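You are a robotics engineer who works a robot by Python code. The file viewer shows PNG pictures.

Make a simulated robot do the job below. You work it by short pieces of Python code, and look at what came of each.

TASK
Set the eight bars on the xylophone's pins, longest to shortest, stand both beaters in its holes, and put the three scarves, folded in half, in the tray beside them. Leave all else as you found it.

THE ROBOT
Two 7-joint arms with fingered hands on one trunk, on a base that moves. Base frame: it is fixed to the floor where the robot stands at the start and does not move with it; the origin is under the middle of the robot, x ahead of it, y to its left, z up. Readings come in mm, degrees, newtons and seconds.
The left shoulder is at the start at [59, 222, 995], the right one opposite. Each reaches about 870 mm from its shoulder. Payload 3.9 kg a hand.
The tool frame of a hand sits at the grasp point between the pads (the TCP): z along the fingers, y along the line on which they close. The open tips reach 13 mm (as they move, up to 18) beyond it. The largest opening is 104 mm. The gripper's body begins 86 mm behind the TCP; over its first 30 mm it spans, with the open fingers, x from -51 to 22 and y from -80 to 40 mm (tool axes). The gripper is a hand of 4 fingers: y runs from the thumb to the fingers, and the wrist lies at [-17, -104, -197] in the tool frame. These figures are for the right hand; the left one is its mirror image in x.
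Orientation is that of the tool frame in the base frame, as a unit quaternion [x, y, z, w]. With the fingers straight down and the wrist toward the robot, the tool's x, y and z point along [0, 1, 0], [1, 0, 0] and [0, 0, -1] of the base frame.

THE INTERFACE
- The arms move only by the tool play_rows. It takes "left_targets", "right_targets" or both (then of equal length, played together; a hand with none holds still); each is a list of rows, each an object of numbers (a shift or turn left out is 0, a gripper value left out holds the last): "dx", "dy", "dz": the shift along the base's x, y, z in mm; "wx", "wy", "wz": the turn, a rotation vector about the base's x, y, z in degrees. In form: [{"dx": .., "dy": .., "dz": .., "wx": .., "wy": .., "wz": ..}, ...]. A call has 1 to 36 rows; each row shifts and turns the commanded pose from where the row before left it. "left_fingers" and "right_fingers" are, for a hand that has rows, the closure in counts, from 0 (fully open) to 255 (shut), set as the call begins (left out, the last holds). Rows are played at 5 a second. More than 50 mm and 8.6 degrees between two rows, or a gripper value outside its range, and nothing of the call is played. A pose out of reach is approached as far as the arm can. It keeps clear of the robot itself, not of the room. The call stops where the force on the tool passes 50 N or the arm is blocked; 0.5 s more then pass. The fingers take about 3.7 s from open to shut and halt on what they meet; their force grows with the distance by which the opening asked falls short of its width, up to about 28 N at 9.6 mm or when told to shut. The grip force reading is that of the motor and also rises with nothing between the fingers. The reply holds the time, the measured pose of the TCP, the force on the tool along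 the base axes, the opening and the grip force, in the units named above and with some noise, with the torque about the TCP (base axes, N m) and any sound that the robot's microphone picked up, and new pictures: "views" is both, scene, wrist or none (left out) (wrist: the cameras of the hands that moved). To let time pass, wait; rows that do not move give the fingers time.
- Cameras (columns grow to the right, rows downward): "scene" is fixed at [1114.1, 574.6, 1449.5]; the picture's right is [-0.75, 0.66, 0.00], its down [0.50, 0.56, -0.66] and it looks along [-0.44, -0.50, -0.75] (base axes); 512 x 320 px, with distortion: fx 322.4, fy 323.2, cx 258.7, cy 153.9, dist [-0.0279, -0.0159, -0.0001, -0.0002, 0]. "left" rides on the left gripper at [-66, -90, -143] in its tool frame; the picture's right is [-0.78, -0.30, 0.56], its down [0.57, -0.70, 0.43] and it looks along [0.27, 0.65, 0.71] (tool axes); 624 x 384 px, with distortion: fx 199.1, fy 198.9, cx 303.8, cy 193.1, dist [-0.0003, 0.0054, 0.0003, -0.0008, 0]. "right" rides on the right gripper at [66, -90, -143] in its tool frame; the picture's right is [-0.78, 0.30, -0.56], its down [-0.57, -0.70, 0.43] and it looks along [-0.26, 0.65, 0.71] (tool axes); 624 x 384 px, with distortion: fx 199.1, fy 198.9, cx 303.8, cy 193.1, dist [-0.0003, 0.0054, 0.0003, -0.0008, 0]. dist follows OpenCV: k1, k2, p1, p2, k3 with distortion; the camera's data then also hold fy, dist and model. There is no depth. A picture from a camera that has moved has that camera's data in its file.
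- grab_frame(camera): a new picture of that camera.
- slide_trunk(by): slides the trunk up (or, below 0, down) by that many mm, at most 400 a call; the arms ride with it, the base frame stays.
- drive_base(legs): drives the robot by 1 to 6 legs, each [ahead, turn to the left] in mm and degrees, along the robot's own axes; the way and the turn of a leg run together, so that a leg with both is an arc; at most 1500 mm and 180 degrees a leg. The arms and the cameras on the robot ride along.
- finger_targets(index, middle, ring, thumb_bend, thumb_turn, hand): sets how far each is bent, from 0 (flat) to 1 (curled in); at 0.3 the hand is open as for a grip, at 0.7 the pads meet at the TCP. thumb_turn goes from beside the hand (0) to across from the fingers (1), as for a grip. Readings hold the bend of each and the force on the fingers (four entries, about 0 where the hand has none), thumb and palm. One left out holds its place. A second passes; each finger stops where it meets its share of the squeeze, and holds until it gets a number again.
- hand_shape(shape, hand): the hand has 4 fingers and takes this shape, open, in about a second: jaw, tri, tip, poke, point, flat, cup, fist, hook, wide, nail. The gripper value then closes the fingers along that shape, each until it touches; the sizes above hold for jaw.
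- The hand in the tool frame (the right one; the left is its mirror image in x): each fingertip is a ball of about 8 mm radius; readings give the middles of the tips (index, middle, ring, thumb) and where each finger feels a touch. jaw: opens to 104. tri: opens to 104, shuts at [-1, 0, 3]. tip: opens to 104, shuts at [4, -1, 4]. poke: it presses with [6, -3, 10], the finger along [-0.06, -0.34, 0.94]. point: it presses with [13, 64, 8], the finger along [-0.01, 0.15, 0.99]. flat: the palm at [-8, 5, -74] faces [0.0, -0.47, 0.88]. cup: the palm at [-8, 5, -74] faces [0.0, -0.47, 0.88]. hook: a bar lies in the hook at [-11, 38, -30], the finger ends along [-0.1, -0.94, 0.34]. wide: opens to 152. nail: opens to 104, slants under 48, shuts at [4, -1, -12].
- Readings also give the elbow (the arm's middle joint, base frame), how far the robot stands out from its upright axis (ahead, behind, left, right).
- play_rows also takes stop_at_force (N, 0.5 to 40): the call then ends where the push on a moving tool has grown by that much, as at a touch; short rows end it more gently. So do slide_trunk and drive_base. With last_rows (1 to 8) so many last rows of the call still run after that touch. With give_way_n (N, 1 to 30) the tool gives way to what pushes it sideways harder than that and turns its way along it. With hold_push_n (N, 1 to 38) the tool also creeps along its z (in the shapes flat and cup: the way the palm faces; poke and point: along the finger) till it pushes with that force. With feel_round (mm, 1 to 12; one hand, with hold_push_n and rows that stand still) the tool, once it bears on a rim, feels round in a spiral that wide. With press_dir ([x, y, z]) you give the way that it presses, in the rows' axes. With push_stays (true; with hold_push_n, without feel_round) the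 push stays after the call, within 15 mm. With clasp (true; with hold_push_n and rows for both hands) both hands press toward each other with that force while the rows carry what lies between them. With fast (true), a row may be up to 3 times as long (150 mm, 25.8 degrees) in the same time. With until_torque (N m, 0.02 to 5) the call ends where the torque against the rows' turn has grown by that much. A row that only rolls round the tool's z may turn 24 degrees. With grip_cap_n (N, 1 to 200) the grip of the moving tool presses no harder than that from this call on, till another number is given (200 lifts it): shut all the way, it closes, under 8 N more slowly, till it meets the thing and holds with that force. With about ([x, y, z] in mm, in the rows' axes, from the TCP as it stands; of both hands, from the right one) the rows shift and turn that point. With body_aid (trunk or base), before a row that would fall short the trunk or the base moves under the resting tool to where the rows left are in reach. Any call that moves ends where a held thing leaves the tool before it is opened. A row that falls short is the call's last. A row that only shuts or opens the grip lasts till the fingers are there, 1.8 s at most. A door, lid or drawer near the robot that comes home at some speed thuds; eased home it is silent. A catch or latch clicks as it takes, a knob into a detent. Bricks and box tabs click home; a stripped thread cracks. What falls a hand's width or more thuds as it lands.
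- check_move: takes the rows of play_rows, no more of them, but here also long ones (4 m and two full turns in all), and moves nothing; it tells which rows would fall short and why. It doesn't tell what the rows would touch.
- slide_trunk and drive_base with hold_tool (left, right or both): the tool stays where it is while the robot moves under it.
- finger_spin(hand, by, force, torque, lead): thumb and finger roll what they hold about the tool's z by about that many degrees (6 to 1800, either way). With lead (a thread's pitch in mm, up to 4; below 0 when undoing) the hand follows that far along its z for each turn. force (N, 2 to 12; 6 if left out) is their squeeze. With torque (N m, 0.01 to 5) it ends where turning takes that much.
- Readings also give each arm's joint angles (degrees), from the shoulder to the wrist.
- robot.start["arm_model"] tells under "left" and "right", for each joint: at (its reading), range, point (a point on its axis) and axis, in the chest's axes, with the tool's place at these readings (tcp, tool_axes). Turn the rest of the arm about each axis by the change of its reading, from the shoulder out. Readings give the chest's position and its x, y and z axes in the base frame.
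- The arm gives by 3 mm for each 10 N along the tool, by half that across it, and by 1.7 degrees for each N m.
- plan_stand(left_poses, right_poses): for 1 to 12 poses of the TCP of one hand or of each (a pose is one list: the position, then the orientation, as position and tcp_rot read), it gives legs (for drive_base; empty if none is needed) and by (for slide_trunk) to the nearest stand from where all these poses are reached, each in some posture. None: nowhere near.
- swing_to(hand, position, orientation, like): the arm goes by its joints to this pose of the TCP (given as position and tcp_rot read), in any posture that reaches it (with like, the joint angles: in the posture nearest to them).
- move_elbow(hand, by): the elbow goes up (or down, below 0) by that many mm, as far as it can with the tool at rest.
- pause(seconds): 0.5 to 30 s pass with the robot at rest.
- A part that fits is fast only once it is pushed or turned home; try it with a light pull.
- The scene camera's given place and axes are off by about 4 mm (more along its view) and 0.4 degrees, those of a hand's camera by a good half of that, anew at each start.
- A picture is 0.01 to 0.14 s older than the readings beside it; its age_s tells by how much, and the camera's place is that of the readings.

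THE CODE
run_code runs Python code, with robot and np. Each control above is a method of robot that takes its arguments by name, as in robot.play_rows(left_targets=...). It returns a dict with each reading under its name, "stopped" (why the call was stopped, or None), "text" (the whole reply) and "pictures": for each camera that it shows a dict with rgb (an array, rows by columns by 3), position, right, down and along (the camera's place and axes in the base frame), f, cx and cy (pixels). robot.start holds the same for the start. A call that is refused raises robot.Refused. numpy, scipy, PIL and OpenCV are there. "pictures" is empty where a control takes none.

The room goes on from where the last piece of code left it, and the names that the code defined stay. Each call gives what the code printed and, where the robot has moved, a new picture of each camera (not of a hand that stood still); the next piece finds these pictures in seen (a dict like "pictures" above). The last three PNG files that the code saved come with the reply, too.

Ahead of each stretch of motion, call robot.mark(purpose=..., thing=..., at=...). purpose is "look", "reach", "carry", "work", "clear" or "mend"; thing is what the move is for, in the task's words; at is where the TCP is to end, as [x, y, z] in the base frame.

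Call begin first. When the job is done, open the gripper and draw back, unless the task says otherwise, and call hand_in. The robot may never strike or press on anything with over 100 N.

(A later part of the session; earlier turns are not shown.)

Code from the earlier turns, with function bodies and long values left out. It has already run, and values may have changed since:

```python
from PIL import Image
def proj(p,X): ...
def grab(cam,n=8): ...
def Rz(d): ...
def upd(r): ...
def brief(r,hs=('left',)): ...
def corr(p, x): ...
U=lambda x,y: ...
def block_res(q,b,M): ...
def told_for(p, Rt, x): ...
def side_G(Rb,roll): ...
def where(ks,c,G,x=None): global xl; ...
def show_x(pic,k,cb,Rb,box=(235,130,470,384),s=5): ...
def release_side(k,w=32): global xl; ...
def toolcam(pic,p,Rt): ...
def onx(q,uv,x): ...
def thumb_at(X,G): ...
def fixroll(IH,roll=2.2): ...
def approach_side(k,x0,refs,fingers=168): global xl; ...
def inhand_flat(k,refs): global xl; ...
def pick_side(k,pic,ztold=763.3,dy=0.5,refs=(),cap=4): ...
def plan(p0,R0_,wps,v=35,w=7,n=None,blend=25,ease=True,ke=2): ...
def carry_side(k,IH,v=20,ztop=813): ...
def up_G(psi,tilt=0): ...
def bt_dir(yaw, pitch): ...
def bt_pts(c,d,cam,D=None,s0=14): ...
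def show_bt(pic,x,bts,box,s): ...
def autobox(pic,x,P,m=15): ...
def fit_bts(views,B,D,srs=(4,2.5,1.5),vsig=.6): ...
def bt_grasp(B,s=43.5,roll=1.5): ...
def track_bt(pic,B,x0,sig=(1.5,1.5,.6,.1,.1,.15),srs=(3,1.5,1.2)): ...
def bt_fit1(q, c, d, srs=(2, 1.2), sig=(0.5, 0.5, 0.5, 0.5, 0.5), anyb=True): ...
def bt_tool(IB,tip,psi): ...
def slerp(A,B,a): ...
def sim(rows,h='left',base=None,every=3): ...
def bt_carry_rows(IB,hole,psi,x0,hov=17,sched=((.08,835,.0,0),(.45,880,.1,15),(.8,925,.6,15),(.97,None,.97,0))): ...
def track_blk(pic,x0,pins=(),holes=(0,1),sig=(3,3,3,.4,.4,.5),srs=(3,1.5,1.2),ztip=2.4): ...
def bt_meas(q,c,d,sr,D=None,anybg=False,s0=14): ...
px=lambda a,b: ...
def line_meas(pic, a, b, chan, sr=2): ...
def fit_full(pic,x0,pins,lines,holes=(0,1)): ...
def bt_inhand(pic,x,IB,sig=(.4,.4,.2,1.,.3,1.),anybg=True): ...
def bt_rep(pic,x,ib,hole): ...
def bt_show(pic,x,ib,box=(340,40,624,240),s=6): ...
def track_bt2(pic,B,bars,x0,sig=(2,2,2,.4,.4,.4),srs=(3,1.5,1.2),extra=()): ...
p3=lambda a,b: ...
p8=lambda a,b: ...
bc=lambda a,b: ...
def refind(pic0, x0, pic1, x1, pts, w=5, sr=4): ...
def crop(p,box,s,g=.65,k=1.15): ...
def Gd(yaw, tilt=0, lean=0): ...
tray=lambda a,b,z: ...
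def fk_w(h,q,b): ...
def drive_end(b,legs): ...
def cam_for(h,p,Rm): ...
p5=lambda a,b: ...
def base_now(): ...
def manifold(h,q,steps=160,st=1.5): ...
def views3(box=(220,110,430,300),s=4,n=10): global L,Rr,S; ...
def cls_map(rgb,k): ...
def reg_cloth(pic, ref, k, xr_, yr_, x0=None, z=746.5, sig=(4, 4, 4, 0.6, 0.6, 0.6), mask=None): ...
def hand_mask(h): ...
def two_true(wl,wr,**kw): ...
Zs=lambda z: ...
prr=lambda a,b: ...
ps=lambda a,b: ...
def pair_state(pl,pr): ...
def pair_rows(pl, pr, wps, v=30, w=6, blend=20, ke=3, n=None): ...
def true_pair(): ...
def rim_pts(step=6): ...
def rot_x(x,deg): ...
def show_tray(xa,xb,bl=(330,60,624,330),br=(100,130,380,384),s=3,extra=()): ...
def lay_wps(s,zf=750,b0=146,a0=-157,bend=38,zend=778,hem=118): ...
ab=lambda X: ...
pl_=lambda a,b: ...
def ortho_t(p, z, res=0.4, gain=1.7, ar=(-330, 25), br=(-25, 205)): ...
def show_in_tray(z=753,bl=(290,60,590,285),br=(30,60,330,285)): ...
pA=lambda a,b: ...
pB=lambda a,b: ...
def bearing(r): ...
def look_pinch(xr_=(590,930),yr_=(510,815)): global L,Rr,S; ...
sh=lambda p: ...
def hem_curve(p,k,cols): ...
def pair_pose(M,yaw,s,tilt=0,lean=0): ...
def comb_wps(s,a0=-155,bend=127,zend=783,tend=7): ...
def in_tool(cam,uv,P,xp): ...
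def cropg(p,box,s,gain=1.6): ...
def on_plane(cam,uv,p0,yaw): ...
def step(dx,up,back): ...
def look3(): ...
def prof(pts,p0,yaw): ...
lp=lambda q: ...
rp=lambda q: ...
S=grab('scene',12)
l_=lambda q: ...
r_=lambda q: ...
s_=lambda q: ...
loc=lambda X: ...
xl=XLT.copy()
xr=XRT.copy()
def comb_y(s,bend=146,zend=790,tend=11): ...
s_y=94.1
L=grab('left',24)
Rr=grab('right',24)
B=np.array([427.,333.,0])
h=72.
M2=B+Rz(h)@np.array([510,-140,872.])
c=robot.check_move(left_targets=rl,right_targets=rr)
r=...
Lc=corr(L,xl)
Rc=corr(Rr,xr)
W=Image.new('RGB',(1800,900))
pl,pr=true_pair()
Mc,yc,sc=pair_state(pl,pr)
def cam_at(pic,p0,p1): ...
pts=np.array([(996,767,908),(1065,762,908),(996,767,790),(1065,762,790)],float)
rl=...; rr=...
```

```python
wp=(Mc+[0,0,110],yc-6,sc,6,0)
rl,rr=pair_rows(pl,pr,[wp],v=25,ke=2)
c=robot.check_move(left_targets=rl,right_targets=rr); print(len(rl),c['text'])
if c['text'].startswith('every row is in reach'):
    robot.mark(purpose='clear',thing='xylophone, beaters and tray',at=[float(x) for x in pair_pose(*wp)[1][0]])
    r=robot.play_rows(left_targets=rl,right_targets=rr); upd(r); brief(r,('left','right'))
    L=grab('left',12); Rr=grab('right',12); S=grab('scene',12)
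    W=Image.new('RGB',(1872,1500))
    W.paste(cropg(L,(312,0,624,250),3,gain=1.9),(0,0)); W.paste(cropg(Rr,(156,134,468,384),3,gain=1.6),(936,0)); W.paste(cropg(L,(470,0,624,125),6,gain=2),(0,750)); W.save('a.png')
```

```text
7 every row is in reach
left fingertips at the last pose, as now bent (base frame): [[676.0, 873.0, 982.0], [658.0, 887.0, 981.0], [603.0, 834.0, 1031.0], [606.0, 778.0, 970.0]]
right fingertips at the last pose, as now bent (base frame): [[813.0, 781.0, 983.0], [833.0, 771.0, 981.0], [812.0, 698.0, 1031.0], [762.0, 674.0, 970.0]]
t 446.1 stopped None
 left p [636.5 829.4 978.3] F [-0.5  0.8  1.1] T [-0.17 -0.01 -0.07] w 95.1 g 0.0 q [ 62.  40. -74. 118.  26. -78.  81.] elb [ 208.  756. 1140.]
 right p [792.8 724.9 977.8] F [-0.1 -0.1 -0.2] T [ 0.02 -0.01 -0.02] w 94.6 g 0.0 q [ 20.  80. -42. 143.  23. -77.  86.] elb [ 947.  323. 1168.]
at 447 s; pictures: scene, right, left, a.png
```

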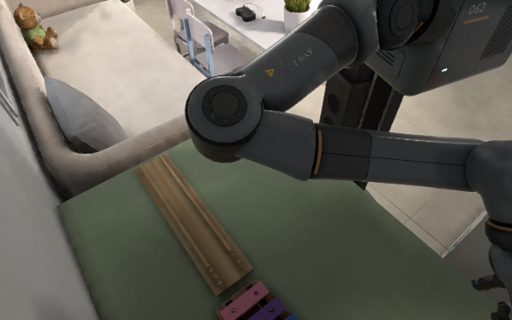

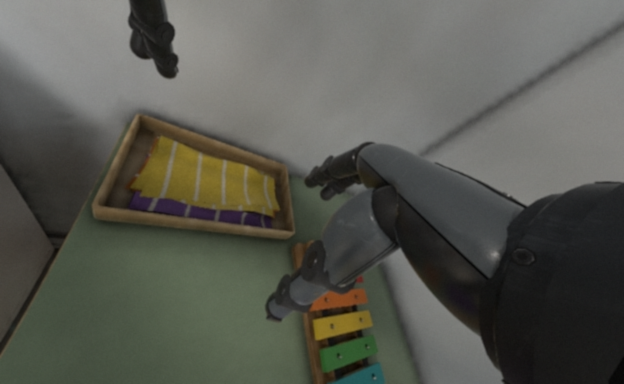

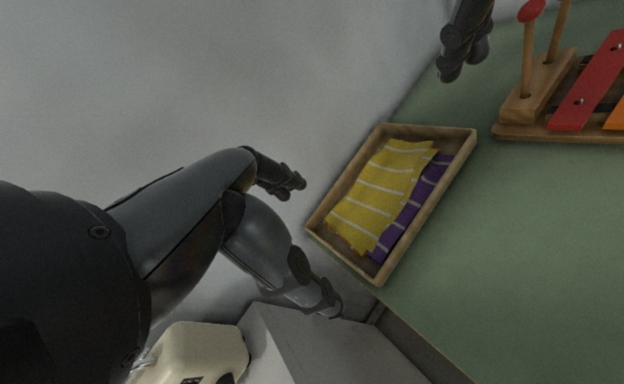

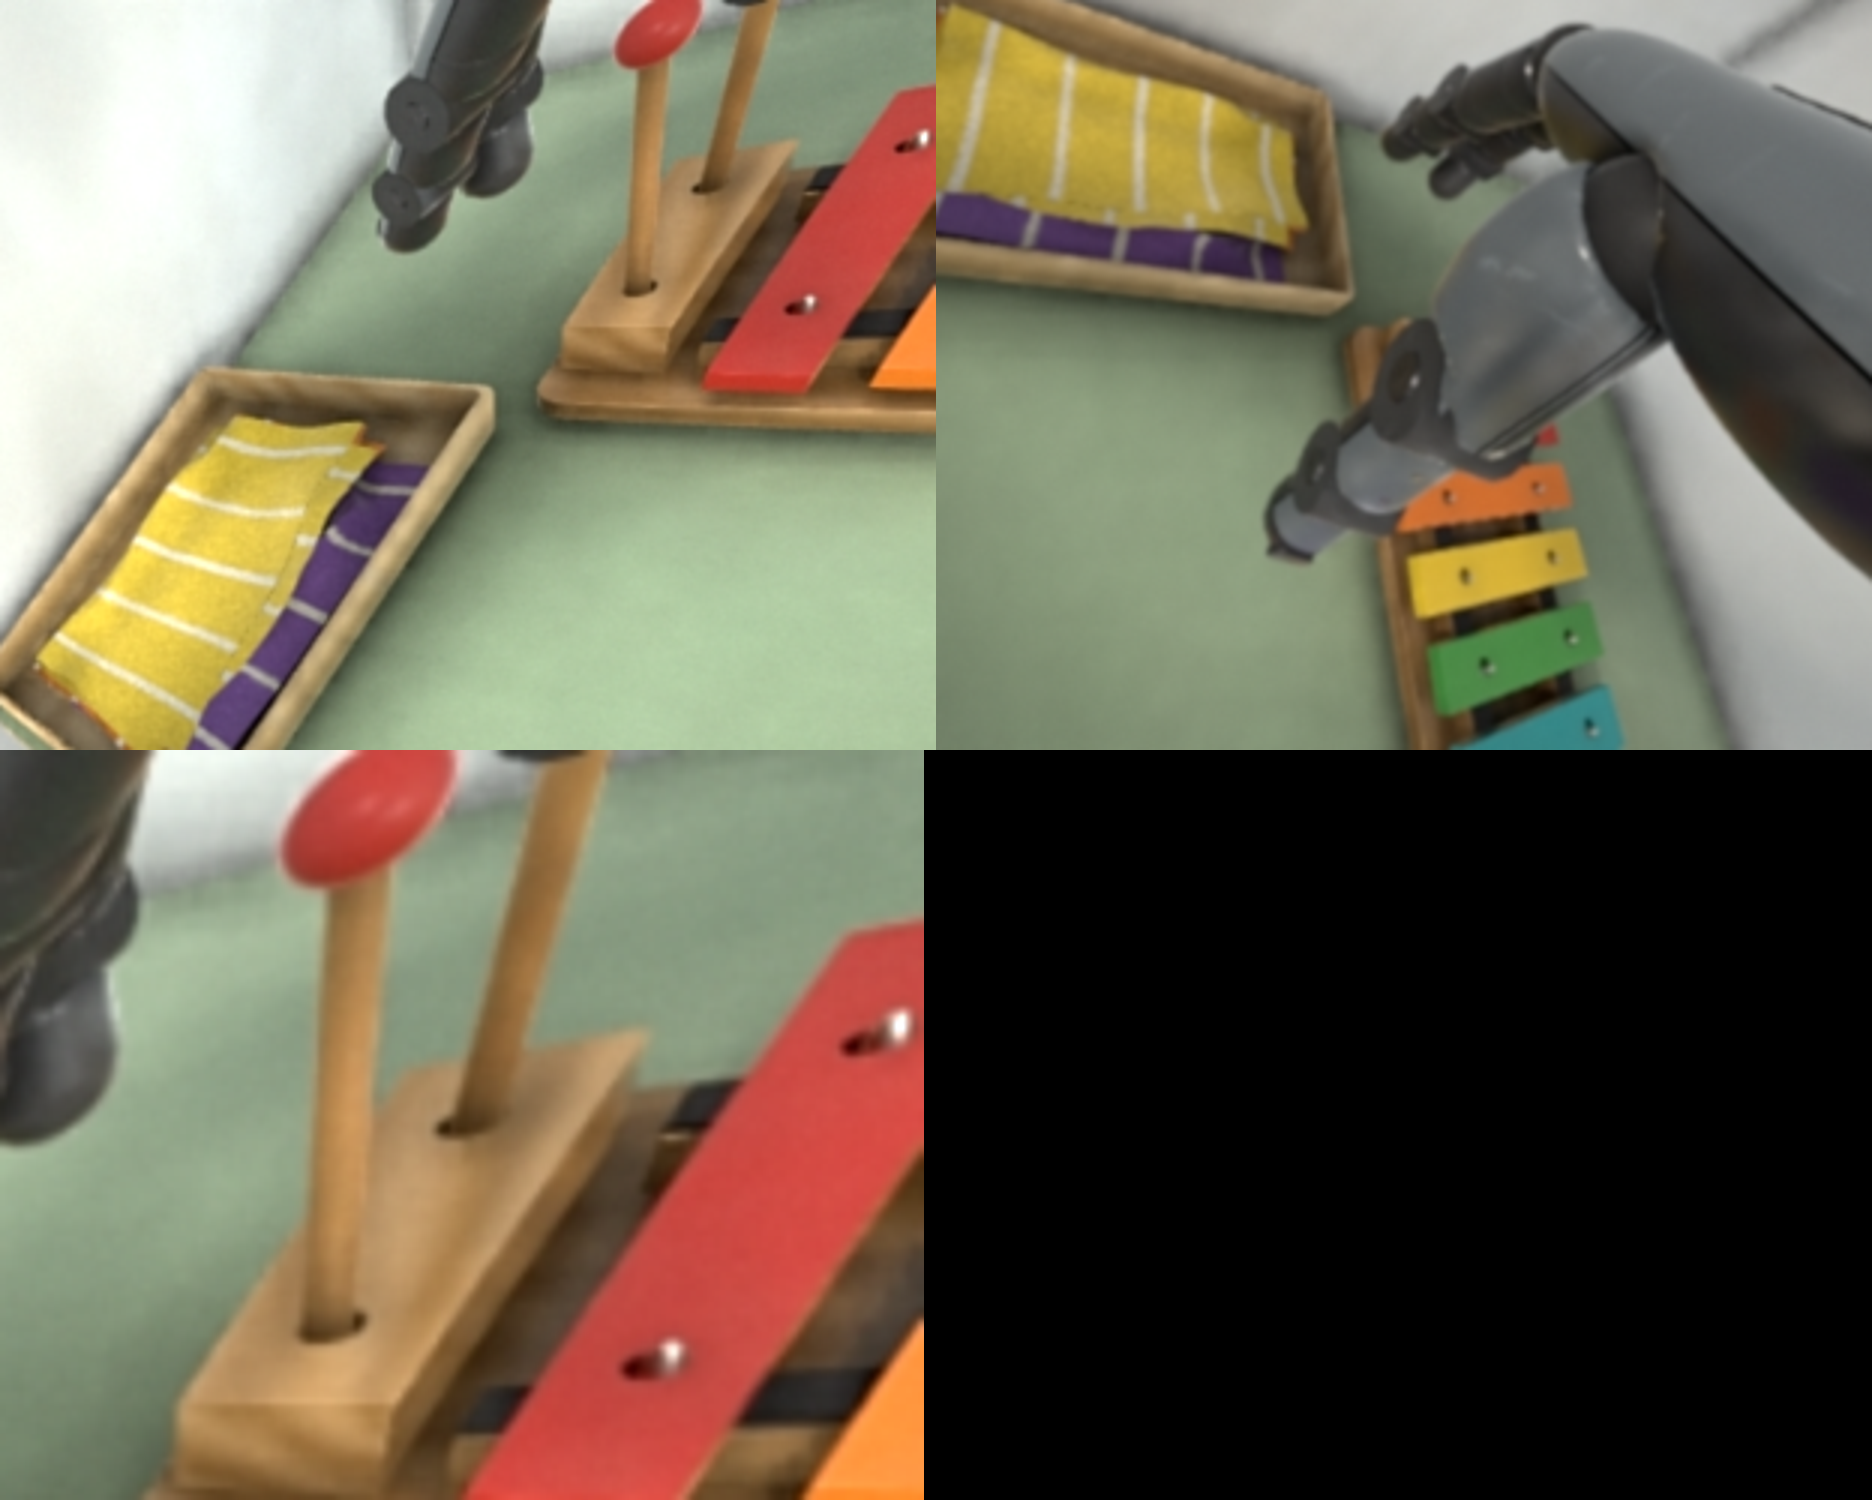

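Request:
hand_in()

```text
Handed in.
```

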